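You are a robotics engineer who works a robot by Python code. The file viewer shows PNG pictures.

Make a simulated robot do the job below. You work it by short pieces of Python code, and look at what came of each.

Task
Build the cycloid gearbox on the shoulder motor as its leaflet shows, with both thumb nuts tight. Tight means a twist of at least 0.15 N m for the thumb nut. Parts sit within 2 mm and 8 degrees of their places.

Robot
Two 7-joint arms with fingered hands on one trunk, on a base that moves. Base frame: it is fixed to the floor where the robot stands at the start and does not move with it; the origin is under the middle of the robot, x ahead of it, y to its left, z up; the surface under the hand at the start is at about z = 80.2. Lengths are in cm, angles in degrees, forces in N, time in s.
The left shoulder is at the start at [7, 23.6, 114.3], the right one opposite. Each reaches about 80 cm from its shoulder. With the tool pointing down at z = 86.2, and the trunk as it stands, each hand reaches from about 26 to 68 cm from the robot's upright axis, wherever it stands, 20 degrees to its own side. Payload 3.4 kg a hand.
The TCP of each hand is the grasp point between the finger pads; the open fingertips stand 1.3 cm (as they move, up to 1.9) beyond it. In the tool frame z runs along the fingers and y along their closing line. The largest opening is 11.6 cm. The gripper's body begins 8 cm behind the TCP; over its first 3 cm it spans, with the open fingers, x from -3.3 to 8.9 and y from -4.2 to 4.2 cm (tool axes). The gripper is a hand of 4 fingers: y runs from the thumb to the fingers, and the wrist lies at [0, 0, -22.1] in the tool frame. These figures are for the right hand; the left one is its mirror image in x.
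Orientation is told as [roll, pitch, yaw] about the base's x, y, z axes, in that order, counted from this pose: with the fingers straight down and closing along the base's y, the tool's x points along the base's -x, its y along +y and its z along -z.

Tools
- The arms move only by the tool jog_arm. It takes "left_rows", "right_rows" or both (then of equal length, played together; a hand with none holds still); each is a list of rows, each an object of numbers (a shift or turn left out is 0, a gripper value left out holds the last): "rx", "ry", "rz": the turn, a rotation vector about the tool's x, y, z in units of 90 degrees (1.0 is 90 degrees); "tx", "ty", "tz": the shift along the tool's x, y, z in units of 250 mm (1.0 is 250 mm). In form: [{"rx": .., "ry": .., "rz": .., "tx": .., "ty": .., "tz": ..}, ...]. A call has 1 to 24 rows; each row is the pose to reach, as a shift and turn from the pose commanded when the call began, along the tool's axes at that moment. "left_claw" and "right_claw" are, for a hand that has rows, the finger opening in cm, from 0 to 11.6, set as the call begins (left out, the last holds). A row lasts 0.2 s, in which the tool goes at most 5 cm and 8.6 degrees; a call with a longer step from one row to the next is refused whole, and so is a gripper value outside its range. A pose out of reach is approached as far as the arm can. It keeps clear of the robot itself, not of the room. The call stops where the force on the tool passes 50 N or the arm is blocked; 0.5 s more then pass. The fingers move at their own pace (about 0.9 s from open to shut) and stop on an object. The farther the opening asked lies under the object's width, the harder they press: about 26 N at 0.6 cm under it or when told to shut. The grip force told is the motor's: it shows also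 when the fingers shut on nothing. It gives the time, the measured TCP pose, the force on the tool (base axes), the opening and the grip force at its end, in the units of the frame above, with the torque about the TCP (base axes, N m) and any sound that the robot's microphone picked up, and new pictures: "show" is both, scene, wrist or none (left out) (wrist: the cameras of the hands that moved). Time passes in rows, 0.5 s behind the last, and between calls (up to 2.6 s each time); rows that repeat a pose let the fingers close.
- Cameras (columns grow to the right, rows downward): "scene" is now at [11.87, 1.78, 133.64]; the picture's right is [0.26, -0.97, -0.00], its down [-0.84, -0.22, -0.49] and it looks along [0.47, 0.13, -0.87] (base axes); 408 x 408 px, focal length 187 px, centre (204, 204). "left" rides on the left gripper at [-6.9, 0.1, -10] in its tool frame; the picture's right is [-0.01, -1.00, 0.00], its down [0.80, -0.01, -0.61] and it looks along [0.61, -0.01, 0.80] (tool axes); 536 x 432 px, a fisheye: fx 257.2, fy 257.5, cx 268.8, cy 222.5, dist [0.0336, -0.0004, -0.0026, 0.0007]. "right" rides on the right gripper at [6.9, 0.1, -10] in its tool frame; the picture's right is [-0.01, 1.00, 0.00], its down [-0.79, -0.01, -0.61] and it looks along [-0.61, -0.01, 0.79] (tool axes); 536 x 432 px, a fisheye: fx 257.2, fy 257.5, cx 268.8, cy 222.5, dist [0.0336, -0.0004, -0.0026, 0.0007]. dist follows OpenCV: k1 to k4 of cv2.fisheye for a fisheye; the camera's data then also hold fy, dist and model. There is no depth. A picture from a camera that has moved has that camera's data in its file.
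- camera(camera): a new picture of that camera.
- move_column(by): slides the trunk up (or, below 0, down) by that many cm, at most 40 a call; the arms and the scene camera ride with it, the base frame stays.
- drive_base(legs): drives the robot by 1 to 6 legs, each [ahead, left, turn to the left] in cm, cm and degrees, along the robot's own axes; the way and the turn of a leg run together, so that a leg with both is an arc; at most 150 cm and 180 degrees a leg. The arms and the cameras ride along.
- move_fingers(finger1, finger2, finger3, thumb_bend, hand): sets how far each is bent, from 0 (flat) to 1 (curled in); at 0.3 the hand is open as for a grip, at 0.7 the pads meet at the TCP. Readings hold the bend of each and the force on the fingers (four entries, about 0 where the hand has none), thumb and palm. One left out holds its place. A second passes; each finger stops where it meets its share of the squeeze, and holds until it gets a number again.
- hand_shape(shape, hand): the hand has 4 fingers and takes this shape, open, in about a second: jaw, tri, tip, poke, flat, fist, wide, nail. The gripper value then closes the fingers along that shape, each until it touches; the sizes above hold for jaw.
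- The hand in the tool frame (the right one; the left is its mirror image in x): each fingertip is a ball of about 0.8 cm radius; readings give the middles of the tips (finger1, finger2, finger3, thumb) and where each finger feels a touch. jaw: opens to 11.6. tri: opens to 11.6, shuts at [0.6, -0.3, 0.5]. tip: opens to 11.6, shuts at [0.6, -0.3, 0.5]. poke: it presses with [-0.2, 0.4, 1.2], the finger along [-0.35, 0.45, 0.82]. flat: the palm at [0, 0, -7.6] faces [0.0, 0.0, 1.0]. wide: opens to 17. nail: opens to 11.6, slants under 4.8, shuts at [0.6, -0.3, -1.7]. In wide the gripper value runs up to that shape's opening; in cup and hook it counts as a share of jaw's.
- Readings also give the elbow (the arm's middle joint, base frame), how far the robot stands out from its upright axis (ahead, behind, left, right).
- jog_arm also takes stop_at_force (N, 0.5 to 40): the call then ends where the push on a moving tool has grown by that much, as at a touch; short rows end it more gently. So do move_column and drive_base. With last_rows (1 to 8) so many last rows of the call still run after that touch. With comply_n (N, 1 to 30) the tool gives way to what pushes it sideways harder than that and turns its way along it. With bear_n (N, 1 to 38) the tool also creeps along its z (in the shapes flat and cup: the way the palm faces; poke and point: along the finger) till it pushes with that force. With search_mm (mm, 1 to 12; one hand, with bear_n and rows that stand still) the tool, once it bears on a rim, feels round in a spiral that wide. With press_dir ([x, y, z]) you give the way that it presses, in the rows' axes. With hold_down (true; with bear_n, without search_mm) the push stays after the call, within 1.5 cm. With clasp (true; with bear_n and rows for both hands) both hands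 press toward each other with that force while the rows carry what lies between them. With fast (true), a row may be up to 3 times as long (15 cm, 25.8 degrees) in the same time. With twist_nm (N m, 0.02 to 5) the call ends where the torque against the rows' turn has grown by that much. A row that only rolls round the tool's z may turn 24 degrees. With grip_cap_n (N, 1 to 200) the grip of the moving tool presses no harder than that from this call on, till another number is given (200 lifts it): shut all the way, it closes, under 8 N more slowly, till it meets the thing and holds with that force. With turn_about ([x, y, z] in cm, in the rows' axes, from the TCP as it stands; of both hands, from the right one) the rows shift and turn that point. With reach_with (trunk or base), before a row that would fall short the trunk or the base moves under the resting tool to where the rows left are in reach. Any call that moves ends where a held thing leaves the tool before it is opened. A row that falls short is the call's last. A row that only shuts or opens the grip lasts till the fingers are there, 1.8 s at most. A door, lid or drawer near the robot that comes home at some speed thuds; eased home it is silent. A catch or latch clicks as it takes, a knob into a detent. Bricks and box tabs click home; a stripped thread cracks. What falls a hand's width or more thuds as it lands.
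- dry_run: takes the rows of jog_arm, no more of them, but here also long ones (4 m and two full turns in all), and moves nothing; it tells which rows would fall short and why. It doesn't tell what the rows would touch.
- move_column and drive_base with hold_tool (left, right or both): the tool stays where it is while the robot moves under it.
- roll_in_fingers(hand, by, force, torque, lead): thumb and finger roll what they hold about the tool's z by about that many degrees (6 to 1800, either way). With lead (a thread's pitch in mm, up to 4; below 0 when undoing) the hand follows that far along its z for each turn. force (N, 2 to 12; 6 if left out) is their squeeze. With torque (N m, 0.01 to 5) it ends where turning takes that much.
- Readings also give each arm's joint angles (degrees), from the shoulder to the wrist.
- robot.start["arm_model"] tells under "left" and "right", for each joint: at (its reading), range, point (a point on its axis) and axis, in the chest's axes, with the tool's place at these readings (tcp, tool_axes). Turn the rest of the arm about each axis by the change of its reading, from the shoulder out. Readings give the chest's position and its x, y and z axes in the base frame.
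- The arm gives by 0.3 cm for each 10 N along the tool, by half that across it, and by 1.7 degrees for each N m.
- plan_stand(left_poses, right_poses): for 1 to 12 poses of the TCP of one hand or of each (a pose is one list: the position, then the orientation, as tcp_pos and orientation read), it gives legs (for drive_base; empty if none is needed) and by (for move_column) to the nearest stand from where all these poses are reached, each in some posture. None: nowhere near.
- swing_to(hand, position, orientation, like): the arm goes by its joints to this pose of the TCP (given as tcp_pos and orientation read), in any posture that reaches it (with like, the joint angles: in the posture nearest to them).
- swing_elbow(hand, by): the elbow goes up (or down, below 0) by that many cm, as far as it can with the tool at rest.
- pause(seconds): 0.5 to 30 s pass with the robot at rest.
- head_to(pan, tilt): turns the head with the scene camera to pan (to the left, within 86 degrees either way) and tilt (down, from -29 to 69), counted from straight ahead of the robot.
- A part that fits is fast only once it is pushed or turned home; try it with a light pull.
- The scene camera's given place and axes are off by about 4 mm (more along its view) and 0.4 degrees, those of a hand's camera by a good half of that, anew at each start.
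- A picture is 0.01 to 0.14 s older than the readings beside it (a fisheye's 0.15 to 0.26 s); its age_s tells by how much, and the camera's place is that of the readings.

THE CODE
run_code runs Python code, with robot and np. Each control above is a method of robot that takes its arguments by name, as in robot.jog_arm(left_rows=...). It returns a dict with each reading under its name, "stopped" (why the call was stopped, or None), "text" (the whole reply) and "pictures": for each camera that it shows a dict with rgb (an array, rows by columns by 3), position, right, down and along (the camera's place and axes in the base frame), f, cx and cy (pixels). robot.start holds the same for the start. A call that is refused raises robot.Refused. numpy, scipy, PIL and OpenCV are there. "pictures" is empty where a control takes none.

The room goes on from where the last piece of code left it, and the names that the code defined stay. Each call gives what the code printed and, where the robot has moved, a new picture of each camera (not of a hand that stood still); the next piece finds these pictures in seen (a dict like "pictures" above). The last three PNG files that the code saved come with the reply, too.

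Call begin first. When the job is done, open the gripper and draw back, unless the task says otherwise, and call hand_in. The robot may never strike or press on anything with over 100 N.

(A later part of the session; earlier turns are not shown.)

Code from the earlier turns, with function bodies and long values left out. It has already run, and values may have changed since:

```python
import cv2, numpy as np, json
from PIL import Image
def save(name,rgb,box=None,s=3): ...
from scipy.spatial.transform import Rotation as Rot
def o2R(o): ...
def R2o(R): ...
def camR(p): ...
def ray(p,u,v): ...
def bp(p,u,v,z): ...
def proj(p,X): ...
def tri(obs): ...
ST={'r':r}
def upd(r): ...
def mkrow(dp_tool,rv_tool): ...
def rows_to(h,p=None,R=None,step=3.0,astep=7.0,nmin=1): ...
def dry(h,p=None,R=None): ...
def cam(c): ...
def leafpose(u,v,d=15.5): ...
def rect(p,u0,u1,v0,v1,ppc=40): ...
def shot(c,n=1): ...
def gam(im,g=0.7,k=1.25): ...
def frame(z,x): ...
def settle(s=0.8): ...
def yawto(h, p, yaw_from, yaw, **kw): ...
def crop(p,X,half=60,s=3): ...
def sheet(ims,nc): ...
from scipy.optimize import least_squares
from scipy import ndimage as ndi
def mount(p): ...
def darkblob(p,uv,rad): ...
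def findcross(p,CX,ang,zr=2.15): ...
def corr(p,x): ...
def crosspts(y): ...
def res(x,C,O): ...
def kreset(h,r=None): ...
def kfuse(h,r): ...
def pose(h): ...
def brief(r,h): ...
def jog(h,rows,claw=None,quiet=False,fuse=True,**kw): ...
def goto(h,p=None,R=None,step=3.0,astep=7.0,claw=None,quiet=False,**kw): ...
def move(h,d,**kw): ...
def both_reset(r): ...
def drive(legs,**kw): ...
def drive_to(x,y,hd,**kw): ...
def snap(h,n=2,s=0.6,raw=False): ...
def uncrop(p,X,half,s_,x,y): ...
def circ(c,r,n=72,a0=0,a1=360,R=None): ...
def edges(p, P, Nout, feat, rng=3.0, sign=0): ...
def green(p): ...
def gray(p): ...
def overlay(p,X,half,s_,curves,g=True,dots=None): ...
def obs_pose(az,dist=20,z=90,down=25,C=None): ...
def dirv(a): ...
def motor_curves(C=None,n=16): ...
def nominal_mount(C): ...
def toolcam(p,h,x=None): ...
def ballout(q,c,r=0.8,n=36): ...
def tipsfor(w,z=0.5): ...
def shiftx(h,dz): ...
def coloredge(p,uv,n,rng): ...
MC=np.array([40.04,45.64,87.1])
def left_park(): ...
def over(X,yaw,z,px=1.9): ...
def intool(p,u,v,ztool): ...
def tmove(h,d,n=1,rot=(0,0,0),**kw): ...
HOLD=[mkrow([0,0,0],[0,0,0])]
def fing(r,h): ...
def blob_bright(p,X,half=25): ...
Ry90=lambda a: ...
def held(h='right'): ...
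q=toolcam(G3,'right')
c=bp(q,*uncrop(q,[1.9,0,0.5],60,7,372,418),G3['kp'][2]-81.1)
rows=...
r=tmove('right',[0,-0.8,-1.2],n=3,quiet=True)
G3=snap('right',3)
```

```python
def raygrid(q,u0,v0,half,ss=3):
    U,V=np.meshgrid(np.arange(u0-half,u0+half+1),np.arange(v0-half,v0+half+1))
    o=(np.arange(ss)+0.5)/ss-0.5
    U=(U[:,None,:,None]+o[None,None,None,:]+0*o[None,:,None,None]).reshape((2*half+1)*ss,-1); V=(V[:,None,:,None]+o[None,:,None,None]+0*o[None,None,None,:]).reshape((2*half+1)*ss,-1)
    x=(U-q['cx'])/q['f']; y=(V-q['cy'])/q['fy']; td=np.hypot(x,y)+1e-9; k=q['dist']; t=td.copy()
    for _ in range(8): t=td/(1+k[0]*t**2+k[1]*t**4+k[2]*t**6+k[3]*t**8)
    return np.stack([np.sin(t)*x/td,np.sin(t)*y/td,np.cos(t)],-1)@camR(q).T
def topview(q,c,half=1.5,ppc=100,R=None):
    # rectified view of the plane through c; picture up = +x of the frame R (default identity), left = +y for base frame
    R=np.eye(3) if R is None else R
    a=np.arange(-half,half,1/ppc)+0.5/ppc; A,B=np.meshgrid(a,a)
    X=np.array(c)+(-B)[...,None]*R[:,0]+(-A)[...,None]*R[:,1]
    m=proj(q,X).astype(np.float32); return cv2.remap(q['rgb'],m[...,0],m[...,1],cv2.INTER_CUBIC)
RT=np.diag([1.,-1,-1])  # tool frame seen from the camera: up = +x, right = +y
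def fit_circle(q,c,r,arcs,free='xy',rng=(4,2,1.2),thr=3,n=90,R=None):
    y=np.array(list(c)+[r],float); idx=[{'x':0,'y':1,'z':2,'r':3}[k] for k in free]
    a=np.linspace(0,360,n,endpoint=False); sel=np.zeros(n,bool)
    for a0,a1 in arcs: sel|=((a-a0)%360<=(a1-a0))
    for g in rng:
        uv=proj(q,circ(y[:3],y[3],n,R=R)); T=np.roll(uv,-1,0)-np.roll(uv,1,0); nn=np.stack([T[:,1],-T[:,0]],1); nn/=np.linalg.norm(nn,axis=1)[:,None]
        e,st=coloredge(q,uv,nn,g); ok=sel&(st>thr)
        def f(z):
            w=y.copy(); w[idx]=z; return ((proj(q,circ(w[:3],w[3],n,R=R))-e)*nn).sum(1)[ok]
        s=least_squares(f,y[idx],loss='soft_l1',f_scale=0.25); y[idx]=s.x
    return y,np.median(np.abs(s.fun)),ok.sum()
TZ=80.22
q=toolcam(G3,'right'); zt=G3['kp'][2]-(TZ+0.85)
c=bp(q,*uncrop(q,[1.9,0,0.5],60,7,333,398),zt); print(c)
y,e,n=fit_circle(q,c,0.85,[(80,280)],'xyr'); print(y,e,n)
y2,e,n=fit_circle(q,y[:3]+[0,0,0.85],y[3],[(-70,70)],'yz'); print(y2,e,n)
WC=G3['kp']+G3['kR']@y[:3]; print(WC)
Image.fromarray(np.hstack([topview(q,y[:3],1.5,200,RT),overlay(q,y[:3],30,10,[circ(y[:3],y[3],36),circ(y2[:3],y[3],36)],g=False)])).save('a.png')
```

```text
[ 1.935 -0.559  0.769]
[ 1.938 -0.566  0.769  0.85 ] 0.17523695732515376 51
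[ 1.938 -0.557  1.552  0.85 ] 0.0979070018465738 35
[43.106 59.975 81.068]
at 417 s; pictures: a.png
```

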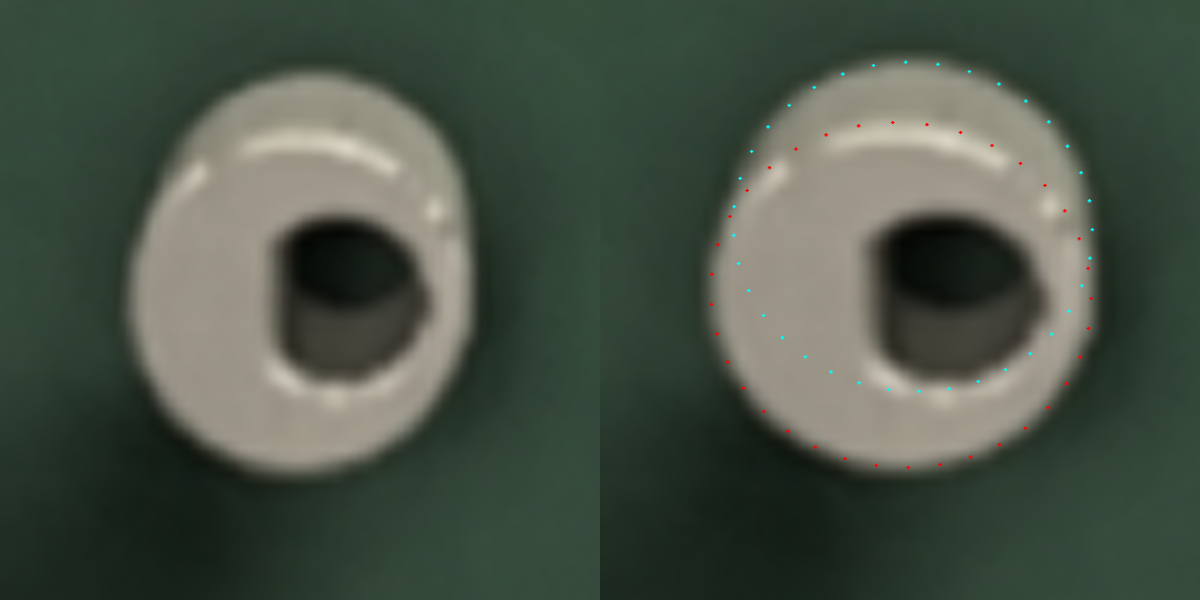

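```python
def cyl_in_tool(p,X,r,H,zt=None,arc=(100,260)):
    q=toolcam(p,p['hand']); c=p['kR'].T@(np.array(X)-p['kp'])
    if zt is not None: c[2]=zt
    y,e,n=fit_circle(q,c,r,[arc],'xy',rng=(7,3,1.2)); return y[:3],e,q
goto('right',over(WC,-70,83),quiet=True)
goto('right',over(WC,-115,83),[0,0,-115],claw=2.7,quiet=True)
goto('right',over(WC,-115,80.7),step=1,quiet=True)
p=snap('right',2); c,e,q=cyl_in_tool(p,WC,0.85,0.85,arc=(80,280)); print(c,e)
tmove('right',[c[0]-1.9,c[1],0.8],n=2,quiet=True)
r=tmove('right',[0,0,1.0],n=10,stop_at_force=2); fing(r,'right')
p0=snap('right',2); c,e,q=cyl_in_tool(p0,WC,0.85,0.85,zt=-1.67,arc=(80,280)); print(c,e)
r=jog('right',HOLD*6,claw=0,grip_cap_n=5,bear_n=3); fing(r,'right')
ps=[p0,shot('right',1)]
r=tmove('right',[0,0,-0.6],n=1); fing(r,'right'); ps.append(shot('right',1))
for i in range(5):
    r=settle([0.5,1,2,3,5][i]); ps.append(shot('right',1)); fing(r,'right'); print(r['t'],r.get('right_touch'))
Image.fromarray(sheet([gam(crop(toolcam(p,'right'),[1.9,0,-1.5],40,4.5)) for p in ps],4)).save('a.png')
```

```text
[ 2.172  0.136 -0.403] 0.1772456383114802
t=423.8 stop=stopped in row 8 (right hand): the force on the tool changed by as much as was asked; the commanded pose now lies on the row's line, as far along as the tool got pos=[42.53, 58.52, 79.53] ori=[-0.2, -0.1, -115.1] F=[-0.5, -0.3, 1.6] T=[0.04, -0.02, 0.02] w=2.73 gf=0.1
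    stopped in row 8 (right hand) : the force on the tool changed by as much as was asked; the commanded pose now lies on the row's line, as far along as the tool got
   ff [0.0, 0.1, 0.0, 0.1, 0.0, 0.1] tips [[1.9, 2.31, -1.67], [-1.9, 2.13, -1.73], [-1.9, -2.21, -1.73], [1.93, -2.21, -1.87]] bend [0.65, 0.65, 0.65, 0.48]
[ 1.736 -0.013 -1.67 ] 0.20913980570049498
t=427.3 stop=None pos=[42.54, 58.47, 79.18] ori=[-0.1, 0.0, -115.1] F=[0.2, -0.1, 1.8] T=[0.05, -0.03, -0.01] w=0.91 gf=4.9
    right_mean force : [0.31, -0.18, 2.78]
    right_touch : [[1.79, 0.89, -1.59], None, None, [1.76, -0.82, -1.75]]
   ff [5.1, 0.1, 0.1, 0.0, 4.6, 0.0] tips [[1.9, 1.38, -1.84], [-1.94, 0.46, -1.76], [-1.93, -0.71, -1.81], [1.9, -1.43, -1.8]] bend [0.71, 0.76, 0.76, 0.48]
t=428.1 stop=None pos=[42.64, 58.41, 79.75] ori=[-0.1, -0.2, -115.1] F=[0.7, 0.1, -0.8] T=[-0.03, 0.05, 0.0] w=0.9 gf=4.9
    right_touch : [[1.71, 0.88, -1.7], None, None, [1.75, -0.81, -1.7]]
   ff [3.4, 0.1, 0.1, 0.0, 3.4, 0.0] tips [[1.9, 1.38, -1.84], [-1.94, 0.46, -1.76], [-1.93, -0.71, -1.81], [1.9, -1.43, -1.8]] bend [0.71, 0.76, 0.76, 0.48]
   ff [3.4, 0.0, 0.1, 0.0, 3.4, 0.1] tips [[1.9, 1.38, -1.84], [-1.94, 0.46, -1.76], [-1.93, -0.71, -1.81], [1.9, -1.43, -1.8]] bend [0.71, 0.76, 0.76, 0.48]
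428.6 [[1.72, 0.92, -1.68], None, None, [1.82, -0.8, -1.71]]
   ff [3.4, 0.0, 0.0, 0.0, 3.4, 0.0] tips [[1.9, 1.38, -1.84], [-1.94, 0.46, -1.76], [-1.93, -0.71, -1.81], [1.9, -1.43, -1.8]] bend [0.71, 0.76, 0.76, 0.48]
429.6 [[1.81, 0.85, -1.66], None, None, [1.8, -0.84, -1.71]]
   ff [3.4, 0.1, 0.1, 0.1, 3.4, 0.0] tips [[1.9, 1.38, -1.84], [-1.94, 0.46, -1.76], [-1.93, -0.71, -1.81], [1.9, -1.43, -1.8]] bend [0.71, 0.76, 0.76, 0.48]
431.6 [[1.68, 0.89, -1.61], None, None, [1.82, -0.78, -1.73]]
   ff [3.3, 0.0, 0.1, 0.0, 3.4, 0.0] tips [[1.9, 1.38, -1.84], [-1.94, 0.46, -1.76], [-1.93, -0.71, -1.81], [1.9, -1.43, -1.8]] bend [0.71, 0.76, 0.76, 0.48]
434.6 [[1.69, 0.9, -1.64], None, None, [1.77, -0.79, -1.68]]
   ff [3.4, 0.0, 0.1, 0.0, 3.4, 0.0] tips [[1.9, 1.38, -1.84], [-1.94, 0.46, -1.76], [-1.93, -0.71, -1.81], [1.9, -1.43, -1.8]] bend [0.71, 0.76, 0.76, 0.48]
439.6 [[1.72, 0.86, -1.64], None, None, [1.84, -0.79, -1.66]]
at 440 s; pictures: scene, right, a.png
```

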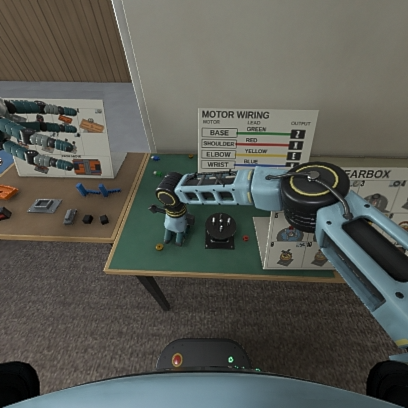

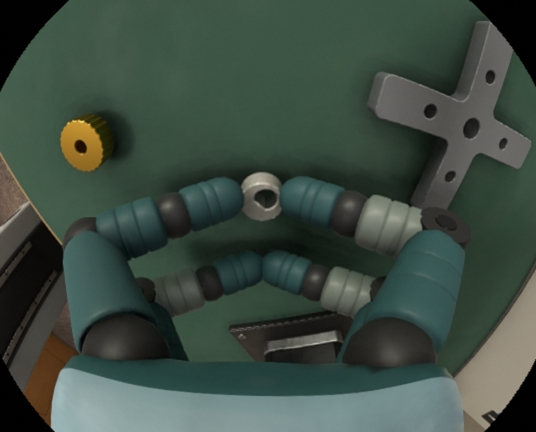

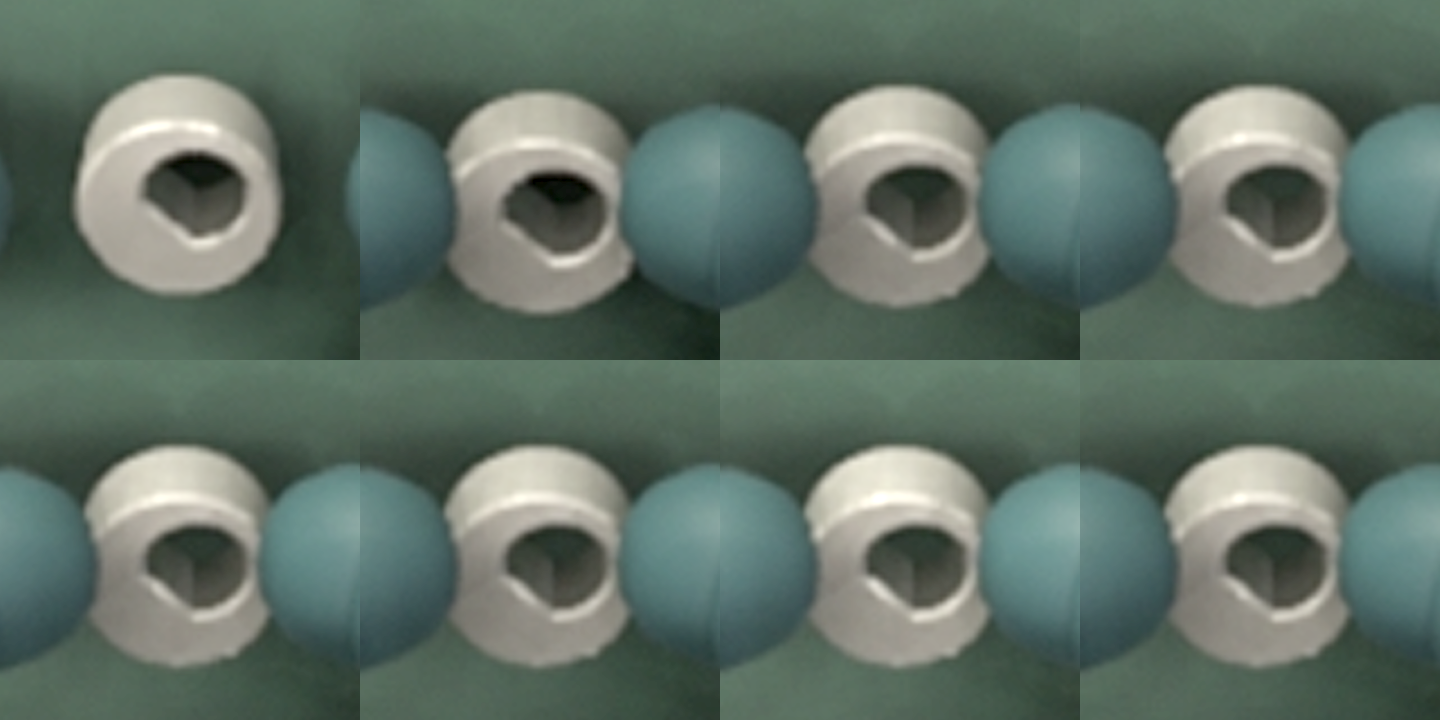

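```python
ps=[shot('right',1)]
def tt(): r=ST['r']; print('  ',r['t'],r['right_finger forces'],r.get('right_touch'),r['right_grip_width'])
for step in [0.4,1.0,2.0]:
    rows=[mkrow([x_,0,0],[0,0,0]) for x_ in list(np.arange(step,2.01,step))+list(np.arange(2-step,-0.01,-step))]
    jog('right',rows*(1 if step<0.5 else 2),quiet=True); settle(0.5); tt(); ps.append(shot('right',1))
for step in [0.4,0.8]:
    rows=[mkrow([0,0,-x_],[0,0,0]) for x_ in list(np.arange(step,1.61,step))+list(np.arange(1.6-step,-0.01,-step))]
    jog('right',rows*3,quiet=True); settle(0.5); tt(); ps.append(shot('right',1))
Image.fromarray(sheet([gam(crop(toolcam(p,'right'),[1.9,0,-1.5],40,6)) for p in ps],3)).save('a.png')
```

```text
442.5 [2.2, 0.0, 0.0, 0.1, 2.1, 0.0] [[1.68, 0.68, -1.66], None, None, [1.84, -0.74, -1.52]] 0.79
t=444.4 stop=stopped in row 8 (right hand): the held thing left the tool; the commanded pose is now the measured one pos=[43.15, 60.06, 79.84] ori=[-0.1, -0.2, -115.1] F=[-0.7, 0.4, 1.2] T=[-0.04, -0.01, -0.05] w=0.01 gf=0.7
    stopped in row 8 (right hand) : the held thing left the tool; the commanded pose is now the measured one
   444.9 [0.1, 0.0, 0.1, 0.0, 0.1, 0.0] None 0.01
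   446.8 [0.1, 0.0, 0.1, 0.0, 0.0, 0.1] None 0.01
   452.6 [0.0, 0.1, 0.0, 0.1, 0.1, 0.0] None 0.01
   455.8 [0.0, 0.0, 0.1, 0.0, 0.1, 0.1] None 0.01
at 456 s; pictures: scene, right, a.png
```

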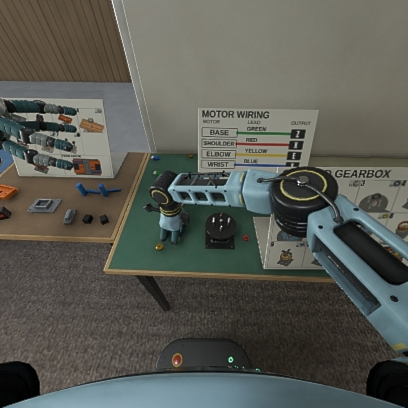

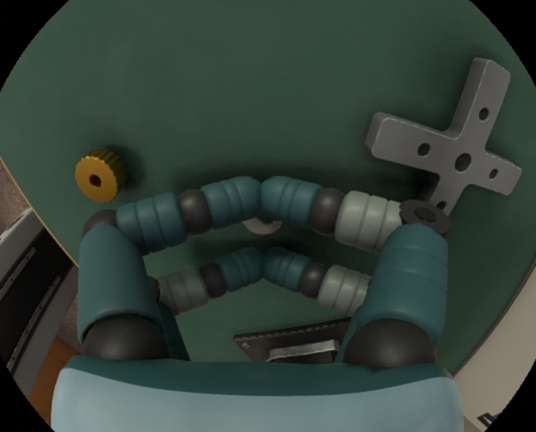

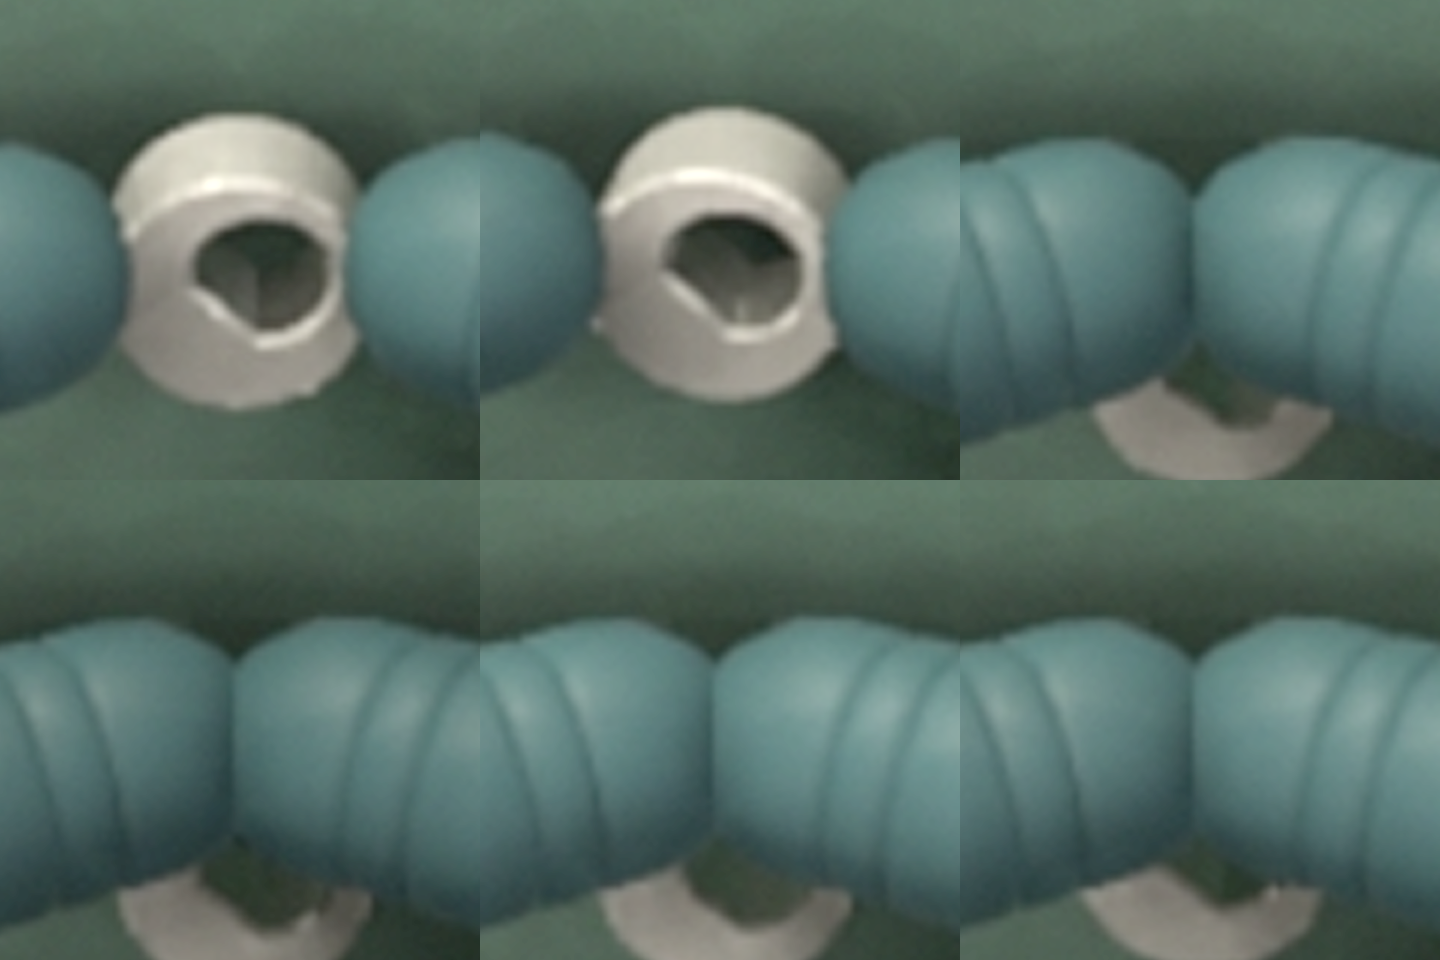

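```python
tmove('right',[0,0,-1.5],n=2,quiet=True)
r=jog('right',HOLD*3,claw=2.8,fuse=False,quiet=True)
tmove('right',[-1,0,0],n=1,quiet=True)
p=snap('right',3); G4=p
Image.fromarray(gam(crop(toolcam(p,'right'),[1.9,0,0.5],60,7))).save('a.png')
print(p['kp'])
```

```text
[42.62  59.053 81.292]
at 459 s; pictures: scene, right, a.png
```

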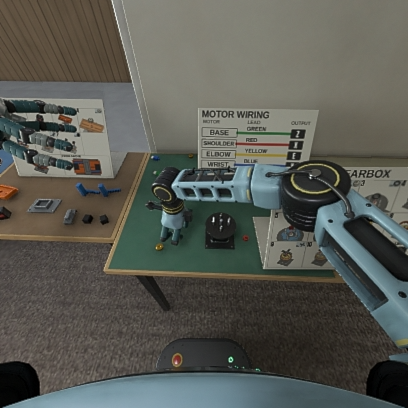

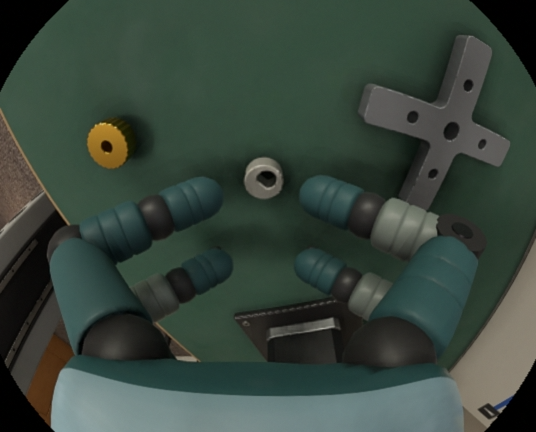

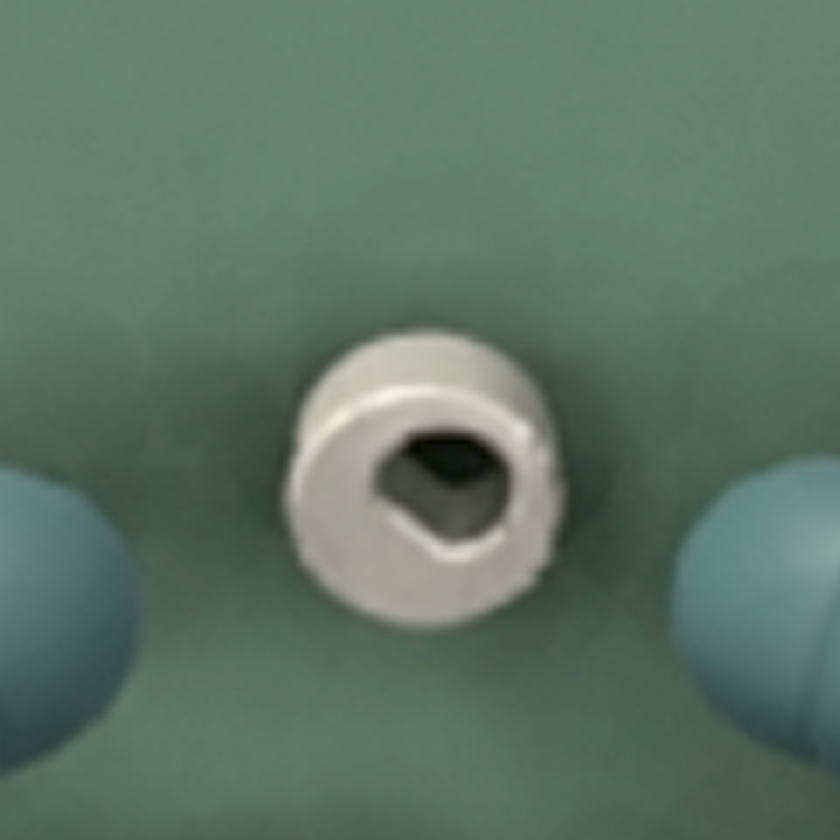

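```python
def cross_in_tool(p,Xc=None,ang=None):
    Xc=CROSS if Xc is None else Xc; ang=CROSSA if ang is None else ang
    q=dict(p); # camera placed by the filtered tool pose
    t=toolcam(p,p['hand']); q['position']=p['kp']+p['kR']@t['position']; q['right'],q['down'],q['along']=(p['kR']@camR(t)).T
    o=findcross(q,Xc,ang,2.25); P=np.array([bp(q,*a,Xc[2]) for a in o]); c=P.mean(0)
    d=P[1:]-c; an=np.mean([((np.degrees(np.arctan2(d[i,1],d[i,0]))-90*i-ang+180)%360-180) for i in range(4)])+ang
    return c,an,np.linalg.norm(d,axis=1)
def kcam(p):
    q=dict(p); t=toolcam(p,p['hand']); q['position']=p['kp']+p['kR']@t['position']; q['right'],q['down'],q['along']=(p['kR']@camR(t)).T; return q
CROSS=np.array([52.2,59.45,80.88]); CROSSA=-34.2
cc,an,dd=cross_in_tool(G4); print(cc,an,dd)
q=toolcam(G4,'right'); zt=G4['kp'][2]-(TZ+0.85)
c=bp(q,*uncrop(q,[1.9,0,0.5],60,7,425,505),zt); y,e,n=fit_circle(q,c,0.85,[(80,280)],'xy'); print(y,e)
WC=G4['kp']+G4['kR']@y[:3]; print(WC)
tmove('right',[y[0]-1.9,y[1],1.0],n=2,quiet=True)
r=tmove('right',[0,0,1.3],n=13,stop_at_force=2,quiet=True)
p0=snap('right',2); c,e,q=cyl_in_tool(p0,WC,0.85,0.85,zt=-1.67,arc=(80,280)); print(c,e,p0['kp'])
```

```text
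[52.305 59.282 80.88 ] -34.12474320010467 [2.313 2.306 2.31  2.305]
[1.424 0.019 0.222 0.85 ] 0.10094900969730522
[43.241 60.334 81.068]
t=463.1 stop=stopped in row 12 (right hand): the force on the tool changed by as much as was asked; the commanded pose now lies on the row's line, as far along as the tool got pos=[42.63, 58.43, 79.36] ori=[-0.1, -0.1, -115.1] F=[0.7, -0.5, 0.5] T=[-0.01, 0.0, 0.02] w=2.77 gf=0.0
    stopped in row 12 (right hand) : the force on the tool changed by as much as was asked; the commanded pose now lies on the row's line, as far along as the tool got
[ 2.006 -0.215 -1.67 ] 0.20793980671399312 [42.63 58.43 79.36]
at 464 s; pictures: scene, right
```

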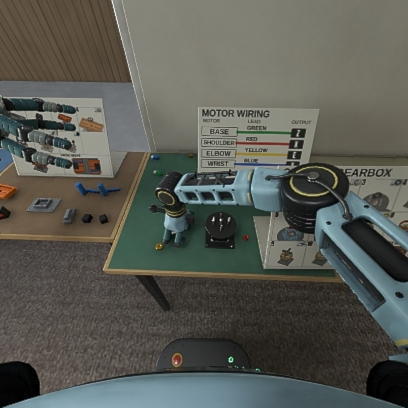

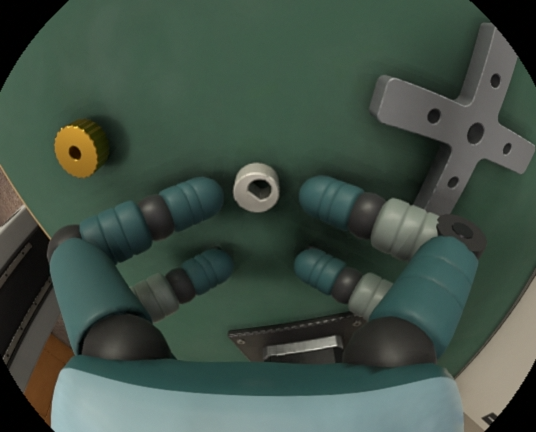

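```python
def cross_tool(p):
    q=kcam(p); o=findcross(q,CROSS,CROSSA,2.25)
    f=lambda y:(proj(q,crosspts(np.r_[y,2.259]))-o).ravel()
    s=least_squares(f,np.r_[CROSS,CROSSA]); return s.x,np.abs(s.fun).max()
def centre_on(X,r,zt,arc=(80,280),tol=0.04,n=3,px=1.9):
    for i in range(n):
        p=snap('right',2); c,e,q=cyl_in_tool(p,X,r,0,zt=zt,arc=arc); print('   part in tool',c,round(e,2))
        X=p['kp']+p['kR']@c
        if np.hypot(c[0]-px,c[1])<tol: break
        tmove('right',[c[0]-px,c[1],0],quiet=True,fuse=False)
    return p,c,X
tmove('right',[0,0,-0.03],quiet=True,fuse=False)
p0,c,WC=centre_on(p0['kp']+p0['kR']@c,0.85,-1.65)
cx,e=cross_tool(p0); print(cx,e,WC)
```

```text
part in tool [ 1.991 -0.212 -1.65 ] 0.2
   part in tool [ 1.845  0.042 -1.65 ] 0.11
   part in tool [ 1.897 -0.082 -1.65 ] 0.2
[ 52.151  59.35   81.028 -34.169] 0.21221584778800207 [43.225 60.288 81.037]
at 467 s; pictures: scene
```

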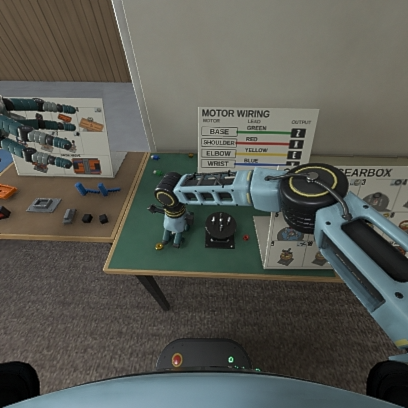

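```python
def path_rows(h,poses):
    p0,Ra=pose(h); return [mkrow(Ra.T@(np.array(p)-p0),Rot.from_matrix(Ra.T@R).as_rotvec()) for p,R in poses]
def yaw_of(R): return R2o(R)[2]
def hop(h,p1,yaw1,up,fr=(0,0.12,0.4,0.72,0.95,1,1),zs=None,**kw):
    p0,Ra=pose(h); y0=yaw_of(Ra); dy=(yaw1-y0+180)%360-180; ps=[]
    for i,f in enumerate(fr):
        p=p0+(np.array(p1)-p0)*f; p[2]=p0[2]+(up*0.6 if i==0 else up); ps.append((p,o2R([0,0,y0+dy*f])))
    ps.append((np.array(p1),o2R([0,0,yaw1])))
    return jog(h,path_rows(h,ps),**kw)
PED=cx[:3]+3.25*dirv(cx[3]-90); print(PED)
r=jog('right',HOLD*8,claw=0,grip_cap_n=1.5,fuse=False); tt(); a=shot('right',1)
z0=pose('right')[0][2]
r=hop('right',over(PED,cx[3]-90,z0+0.93),cx[3]-90,1.6,fuse=False); tt(); b=shot('right',1)
Image.fromarray(sheet([gam(crop(toolcam(p,'right'),[1.9,0,-1.5],50,6)) for p in (a,b)],2)).save('a.png')
```

```text
[50.326 56.661 81.028]
t=469.4 stop=None pos=[42.33, 58.75, 79.32] ori=[-0.1, -0.1, -115.1] F=[-0.1, 0.1, 0.1] T=[-0.01, -0.01, 0.02] w=0.9 gf=1.4
    right_mean force : [-0.09, -0.17, 0.22]
    right_touch : [[1.82, 0.88, -1.6], None, None, [1.94, -0.75, -1.6]]
   469.4 [1.5, 0.0, 0.1, 0.0, 1.5, 0.0] [[1.82, 0.88, -1.6], None, None, [1.94, -0.75, -1.6]] 0.9
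t=471.4 stop=None pos=[49.13, 55.32, 80.31] ori=[-0.1, -0.3, -124.1] F=[0.0, 0.7, 1.3] T=[0.02, 0.0, -0.02] w=0.9 gf=1.3
    right_touch : [[1.8, 0.93, -1.57], None, None, [1.94, -0.82, -1.64]]
   471.4 [1.4, 0.0, 0.0, 0.0, 1.3, 0.1] [[1.8, 0.93, -1.57], None, None, [1.94, -0.82, -1.64]] 0.9
at 471 s; pictures: scene, right, a.png
```

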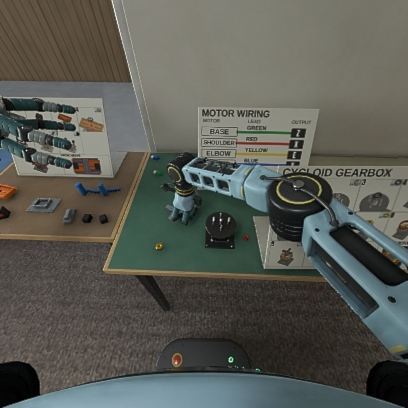

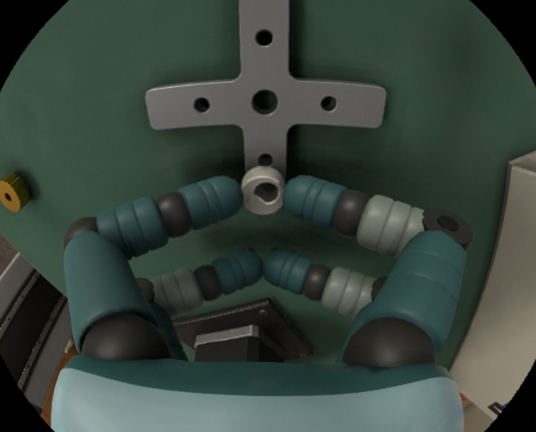

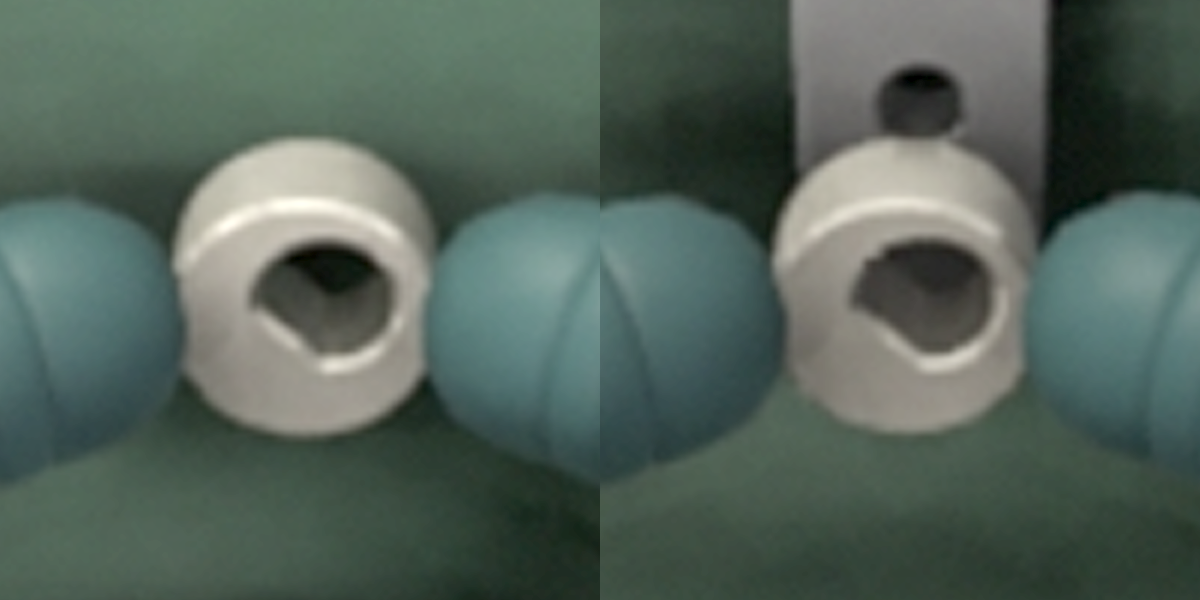

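```python
tmove('right',[0,0,0.2],quiet=True,fuse=False)
r=jog('right',HOLD*3,claw=1.8,fuse=False,quiet=True); tt()
r=jog('right',HOLD*2,claw=2.3,fuse=False,quiet=True); tt()
p=snap('right',3); cx,e=cross_tool(p); print(cx,e,p['kp'])
zt=p['kp'][2]-(cx[2]+0.85); print('top in tool',zt)
tmove('right',[0,0,zt+2.08],quiet=True,fuse=False)
p=snap('right',3); cx,e=cross_tool(p); zt=p['kp'][2]-(cx[2]+0.85); print('top in tool',zt)
p0,c,WC=centre_on(p['kp']+p['kR']@np.array([1.9,0,zt]),0.85,zt,tol=0.05)
q=toolcam(p0,'right')
Image.fromarray(np.hstack([topview(q,c,1.5,200,RT),overlay(q,c,30,10,[circ(c,0.85,36),circ(c+[0,0,0.85],0.85,36)],g=False)])).save('a.png')
print(ST['r']['right_fingertips'],ST['r']['right_finger forces'])
```

```text
473.3 [0.0, 0.1, 0.0, 0.1, 0.0, 0.1] None 1.8
   474.1 [0.0, 0.0, 0.0, 0.0, 0.1, 0.0] None 2.28
[ 52.22   59.132  80.974 -34.121] 0.5901006461540703 [49.259 55.089 80.12 ]
top in tool -1.7031750444017177
top in tool -2.081792171725013
   part in tool [ 1.762 -0.053 -2.082] 0.19
   part in tool [ 1.9   -0.026 -2.082] 0.19
[[1.89, 1.9, -1.76], [-1.84, 1.89, -1.65], [-1.86, -2.05, -1.69], [1.86, -1.99, -1.69]] [0.1, 0.0, 0.0, 0.0, 0.0, 0.0]
at 478 s; pictures: scene, right, a.png
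```

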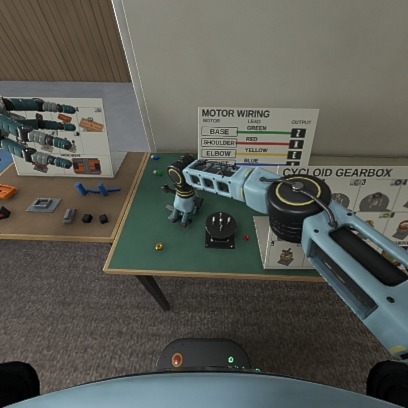

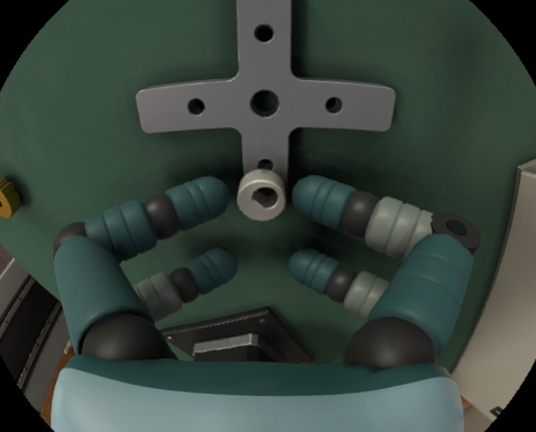

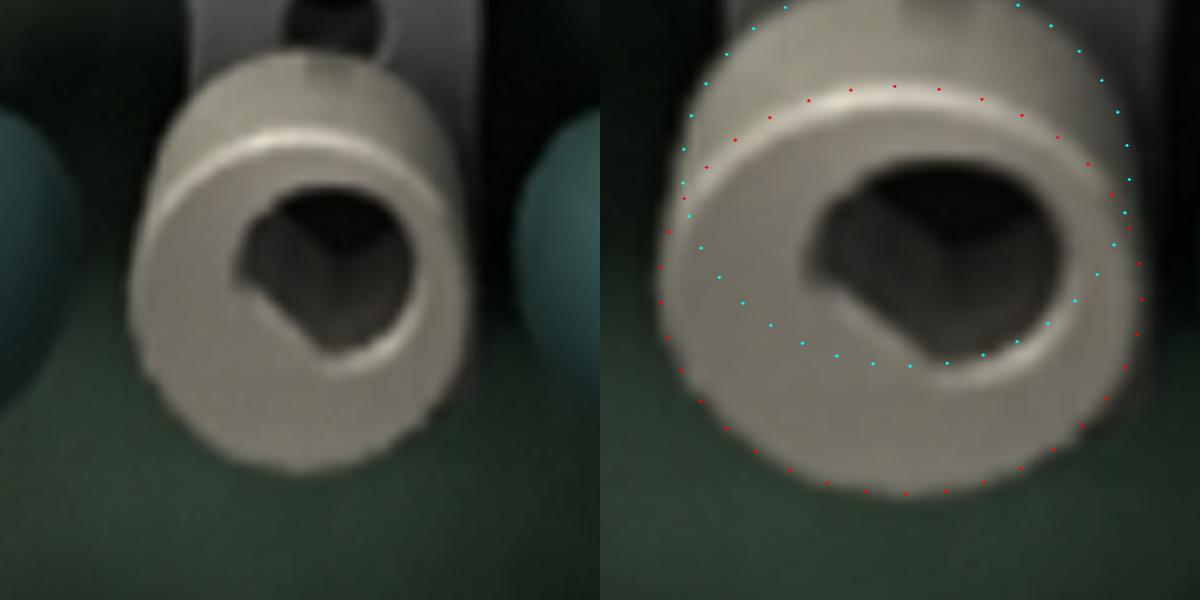

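```python
r=jog('right',HOLD*8,claw=0,grip_cap_n=1.5,fuse=False); tt(); Wg=snap('right',4,s=0.5)
q=toolcam(Wg,'right'); y,e,n=fit_circle(q,c,0.85,[(125,235),(-50,50)],'xy'); print('in hand',y,e)
CAMZ=zt
tmove('right',[0,0,-1.0],n=2,quiet=True); tt(); b=shot('right',2)
p,R=pose('right'); goto('right',[p[0],p[1],90.6],step=2.0,quiet=True); tt()
goto('right',over(MC,-57,90.6),[0,0,-57],step=2,astep=8.4); tt()
Wh=snap('right',4)
Image.fromarray(sheet([gam(crop(toolcam(p,'right'),[1.9,0,-1.5],40,6)) for p in (Wg,b,Wh)],3)).save('a.png')
```

```text
t=479.7 stop=None pos=[49.05, 55.14, 79.77] ori=[0.0, -0.2, -124.1] F=[-0.4, 0.8, -0.5] T=[-0.02, 0.03, 0.02] w=0.88 gf=1.2
    right_mean force : [0.02, 0.15, 0.22]
    right_touch : [[1.83, 0.89, -1.65], None, None, [1.85, -0.84, -1.77]]
   479.7 [1.6, 0.0, 0.0, 0.1, 1.5, 0.0] [[1.83, 0.89, -1.65], None, None, [1.85, -0.84, -1.77]] 0.88
in hand [ 1.864  0.094 -2.082  0.85 ] 0.5013805778066114
   481.3 [1.6, 0.0, 0.1, 0.0, 1.6, 0.0] [[1.87, 0.84, -1.62], None, None, [1.96, -0.84, -1.69]] 0.88
   482.8 [1.6, 0.0, 0.1, 0.1, 1.6, 0.1] [[1.84, 0.86, -1.68], None, None, [1.95, -0.75, -1.73]] 0.88
t=485.0 stop=None pos=[41.01, 44.15, 90.47] ori=[-0.2, 0.0, -56.9] F=[0.3, -0.1, -0.1] T=[0.01, 0.02, 0.03] w=0.88 gf=2.0
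    right_touch : [[2.0, 0.87, -1.72], None, None, [1.93, -0.79, -1.73]]
   485.0 [1.5, 0.2, 0.0, 0.0, 1.6, 0.0] [[2.0, 0.87, -1.72], None, None, [1.93, -0.79, -1.73]] 0.88
at 486 s; pictures: scene, right, a.png
```

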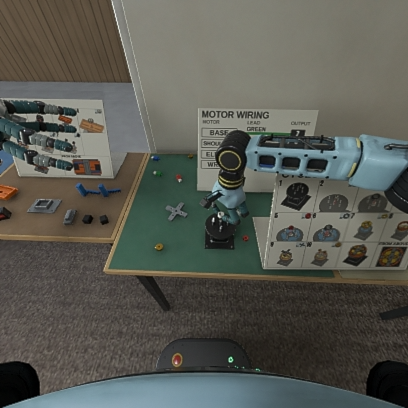

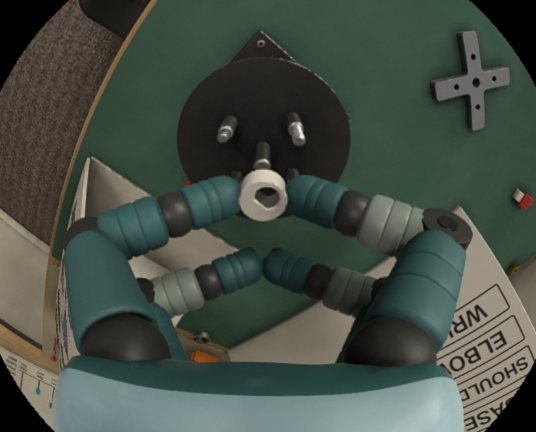

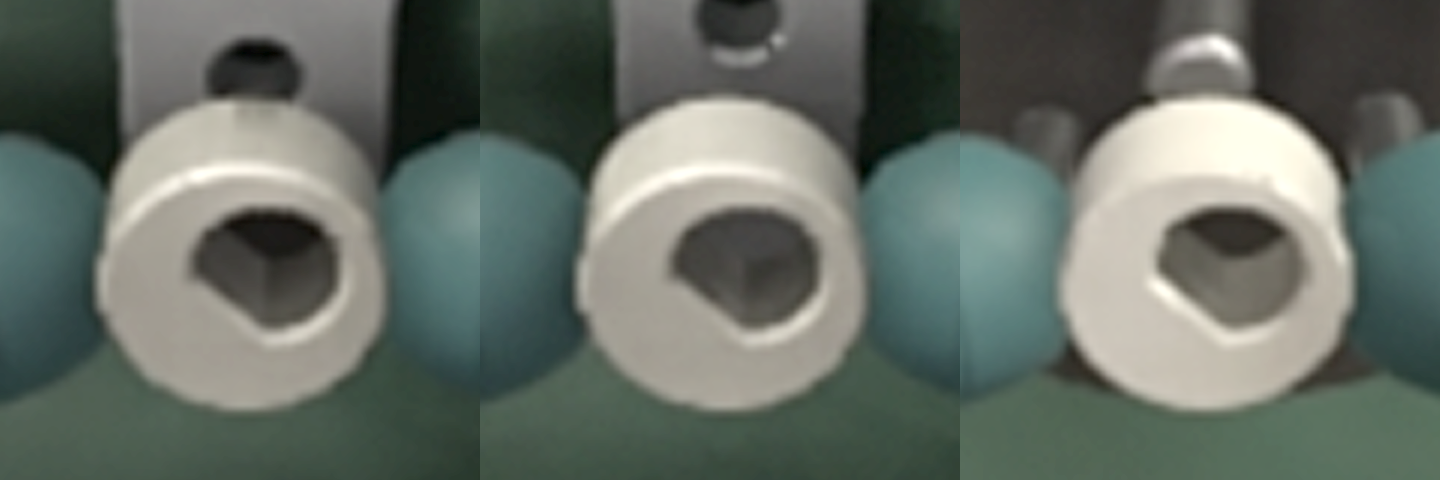

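```python
p,R=obs_pose(103,21,90.5)
goto('left',p+[1,10,8],R,quiet=True); goto('left',p,R,step=2); tt()
def dshape(c,phi,rh,fd,n=60):
    # tool frame; phi = direction of the flat's normal in the tool xy plane (deg)
    b=np.degrees(np.arccos(fd/rh)); a=np.radians(np.linspace(phi+b+8,phi+360-b-8,n)); N1=np.stack([np.cos(a),np.sin(a),0*a],1); P1=c+rh*N1
    t=np.linspace(-1,1,n//3)*np.sqrt(rh*rh-fd*fd)*0.75; d=dirv(phi); P2=c+fd*d+t[:,None]*dirv(phi+90); return np.vstack([P1,P2]),np.vstack([N1,np.tile(d,(len(t),1))])
def fit_d(q,c,phi,rh=0.43,fd=0.34,free=(0,1,3,4,5),chan=None):
    y=np.r_[c,phi,rh,fd]; free=list(free); g=gray(q) if chan is None else chan
    for rng in (2.5,1.5,1.0):
        P,N=dshape(y[:3],*y[3:]); uv=proj(q,P); T=proj(q,P+0.01*np.cross([0,0,1],N))-uv; n=np.stack([T[:,1],-T[:,0]],1); n/=np.linalg.norm(n,axis=1)[:,None]; n*=np.sign((n*(proj(q,P+0.01*N)-uv)).sum(1))[:,None]
        t=np.arange(-rng-1,rng+1.01,0.1); S_=uv[:,None,:]+t[None,:,None]*n[:,None,:]
        G=ndi.map_coordinates(g,[S_[...,1],S_[...,0]],order=3); D=ndi.gaussian_filter1d(G,5,axis=1,order=1); D[:,:10]=-9; D[:,-10:]=-9; e=uv+t[D.argmax(1)][:,None]*n
        def f(z):
            w=y.copy(); w[free]=z; return ((proj(q,dshape(w[:3],*w[3:])[0])-e)*n).sum(1)
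        s=least_squares(f,y[free],loss='soft_l1',f_scale=0.3); y[free]=s.x
    return y,np.median(np.abs(s.fun))
Wi=snap('right',4); Li=snap('left',4)
for p in (p0,Wg,b,Wh,Wi):
    q=toolcam(p,'right'); y,e,n=fit_circle(q,[1.88,0,CAMZ],0.85,[(100,260)],'xy'); yb,eb,n=fit_circle(q,y[:3]+[0,0,0.85],0.85,[(-55,55)],'xy')
    d,ed=fit_d(q,y[:3]-0.22*dirv(225),225); o=d[:2]-y[:2]
    print(y[:2],round(e,2),yb[:2],round(eb,2),'|',d,round(ed,2),'e',np.linalg.norm(o).round(3),np.degrees(np.arctan2(-o[1],-o[0])).round(1)%360)
def motor_fit(p,arcs=None,q=None):
    q=kcam(p) if q is None else q; y=MC.copy(); g=green(p)
    for rng in (5,2.5,1.5):
        P=circ(y,4.77,180); e,n,st=edges(q,P,P-y,g,rng,1)
        uv=proj(q,P); ins=ndi.map_coordinates(g,[e[:,1]-2.5*n[:,1],e[:,0]-2.5*n[:,0]],order=1); 
        a=np.arange(180)*2.0; cd=q['position']-y; ca=np.degrees(np.arctan2(cd[1],cd[0])); hd=np.hypot(cd[0],cd[1])
        vis=hd*np.cos(np.radians(a-ca))<4.77+0.4   # the rim's side wall is not seen here
        ok=(st>2.5)&vis&(ins<4)
        s=least_squares(lambda y:((proj(q,circ(y,4.77,180))-e)*n).sum(1)[ok],y,loss='soft_l1',f_scale=0.2); y=s.x
    return y,np.median(np.abs(s.fun)),ok.sum(),P[ok]
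for p in (Wh,Wi):
    m,e,n,P=motor_fit(p); print(m,e,n,p['kp'])
Image.fromarray(overlay(kcam(Wi),m+[0,0,1],100,5,[P]+motor_curves(m)[1:])).save('a.png')
Image.fromarray(gam(crop(Li,MC+[0,0,3],60,8))[::-1,::-1]).save('b.png')
```

```text
t=489.4 stop=None pos=[38.08, 54.63, 92.48] ori=[0.1, 64.9, 103.1] F=[-0.4, 0.3, -0.3] T=[0.01, 0.02, 0.02] w=11.57 gf=0.1
   489.4 [1.6, 0.0, 0.1, 0.0, 1.6, 0.0] [[1.95, 0.88, -1.72], None, None, [1.87, -0.82, -1.74]] 0.88
[ 1.901 -0.02 ] 0.11 [ 1.898 -0.023] 0.1 | [  2.049   0.112  -2.082 223.723   0.435   0.309] 0.11 e 0.198 221.8
[1.889 0.031] 0.21 [1.89  0.027] 0.1 | [  2.04    0.163  -2.082 223.626   0.434   0.311] 0.1 e 0.201 221.3
[1.889 0.033] 0.19 [1.892 0.025] 0.11 | [  2.044   0.164  -2.082 223.894   0.436   0.314] 0.1 e 0.203 220.3
[1.884 0.038] 0.1 [1.9  0.04] 0.19 | [  2.049   0.188  -2.082 224.818   0.433   0.326] 0.08 e 0.223 222.3
[1.884 0.036] 0.1 [1.897 0.039] 0.18 | [  2.045   0.181  -2.082 224.775   0.436   0.321] 0.1 e 0.216 222.0
[40.014 45.591 87.133] 0.15009303554485692 112 [41.036 44.109 90.522]
[39.992 45.621 87.144] 0.20827307670954254 113 [41.036 44.109 90.522]
at 491 s; pictures: scene, left, a.png, b.png
```

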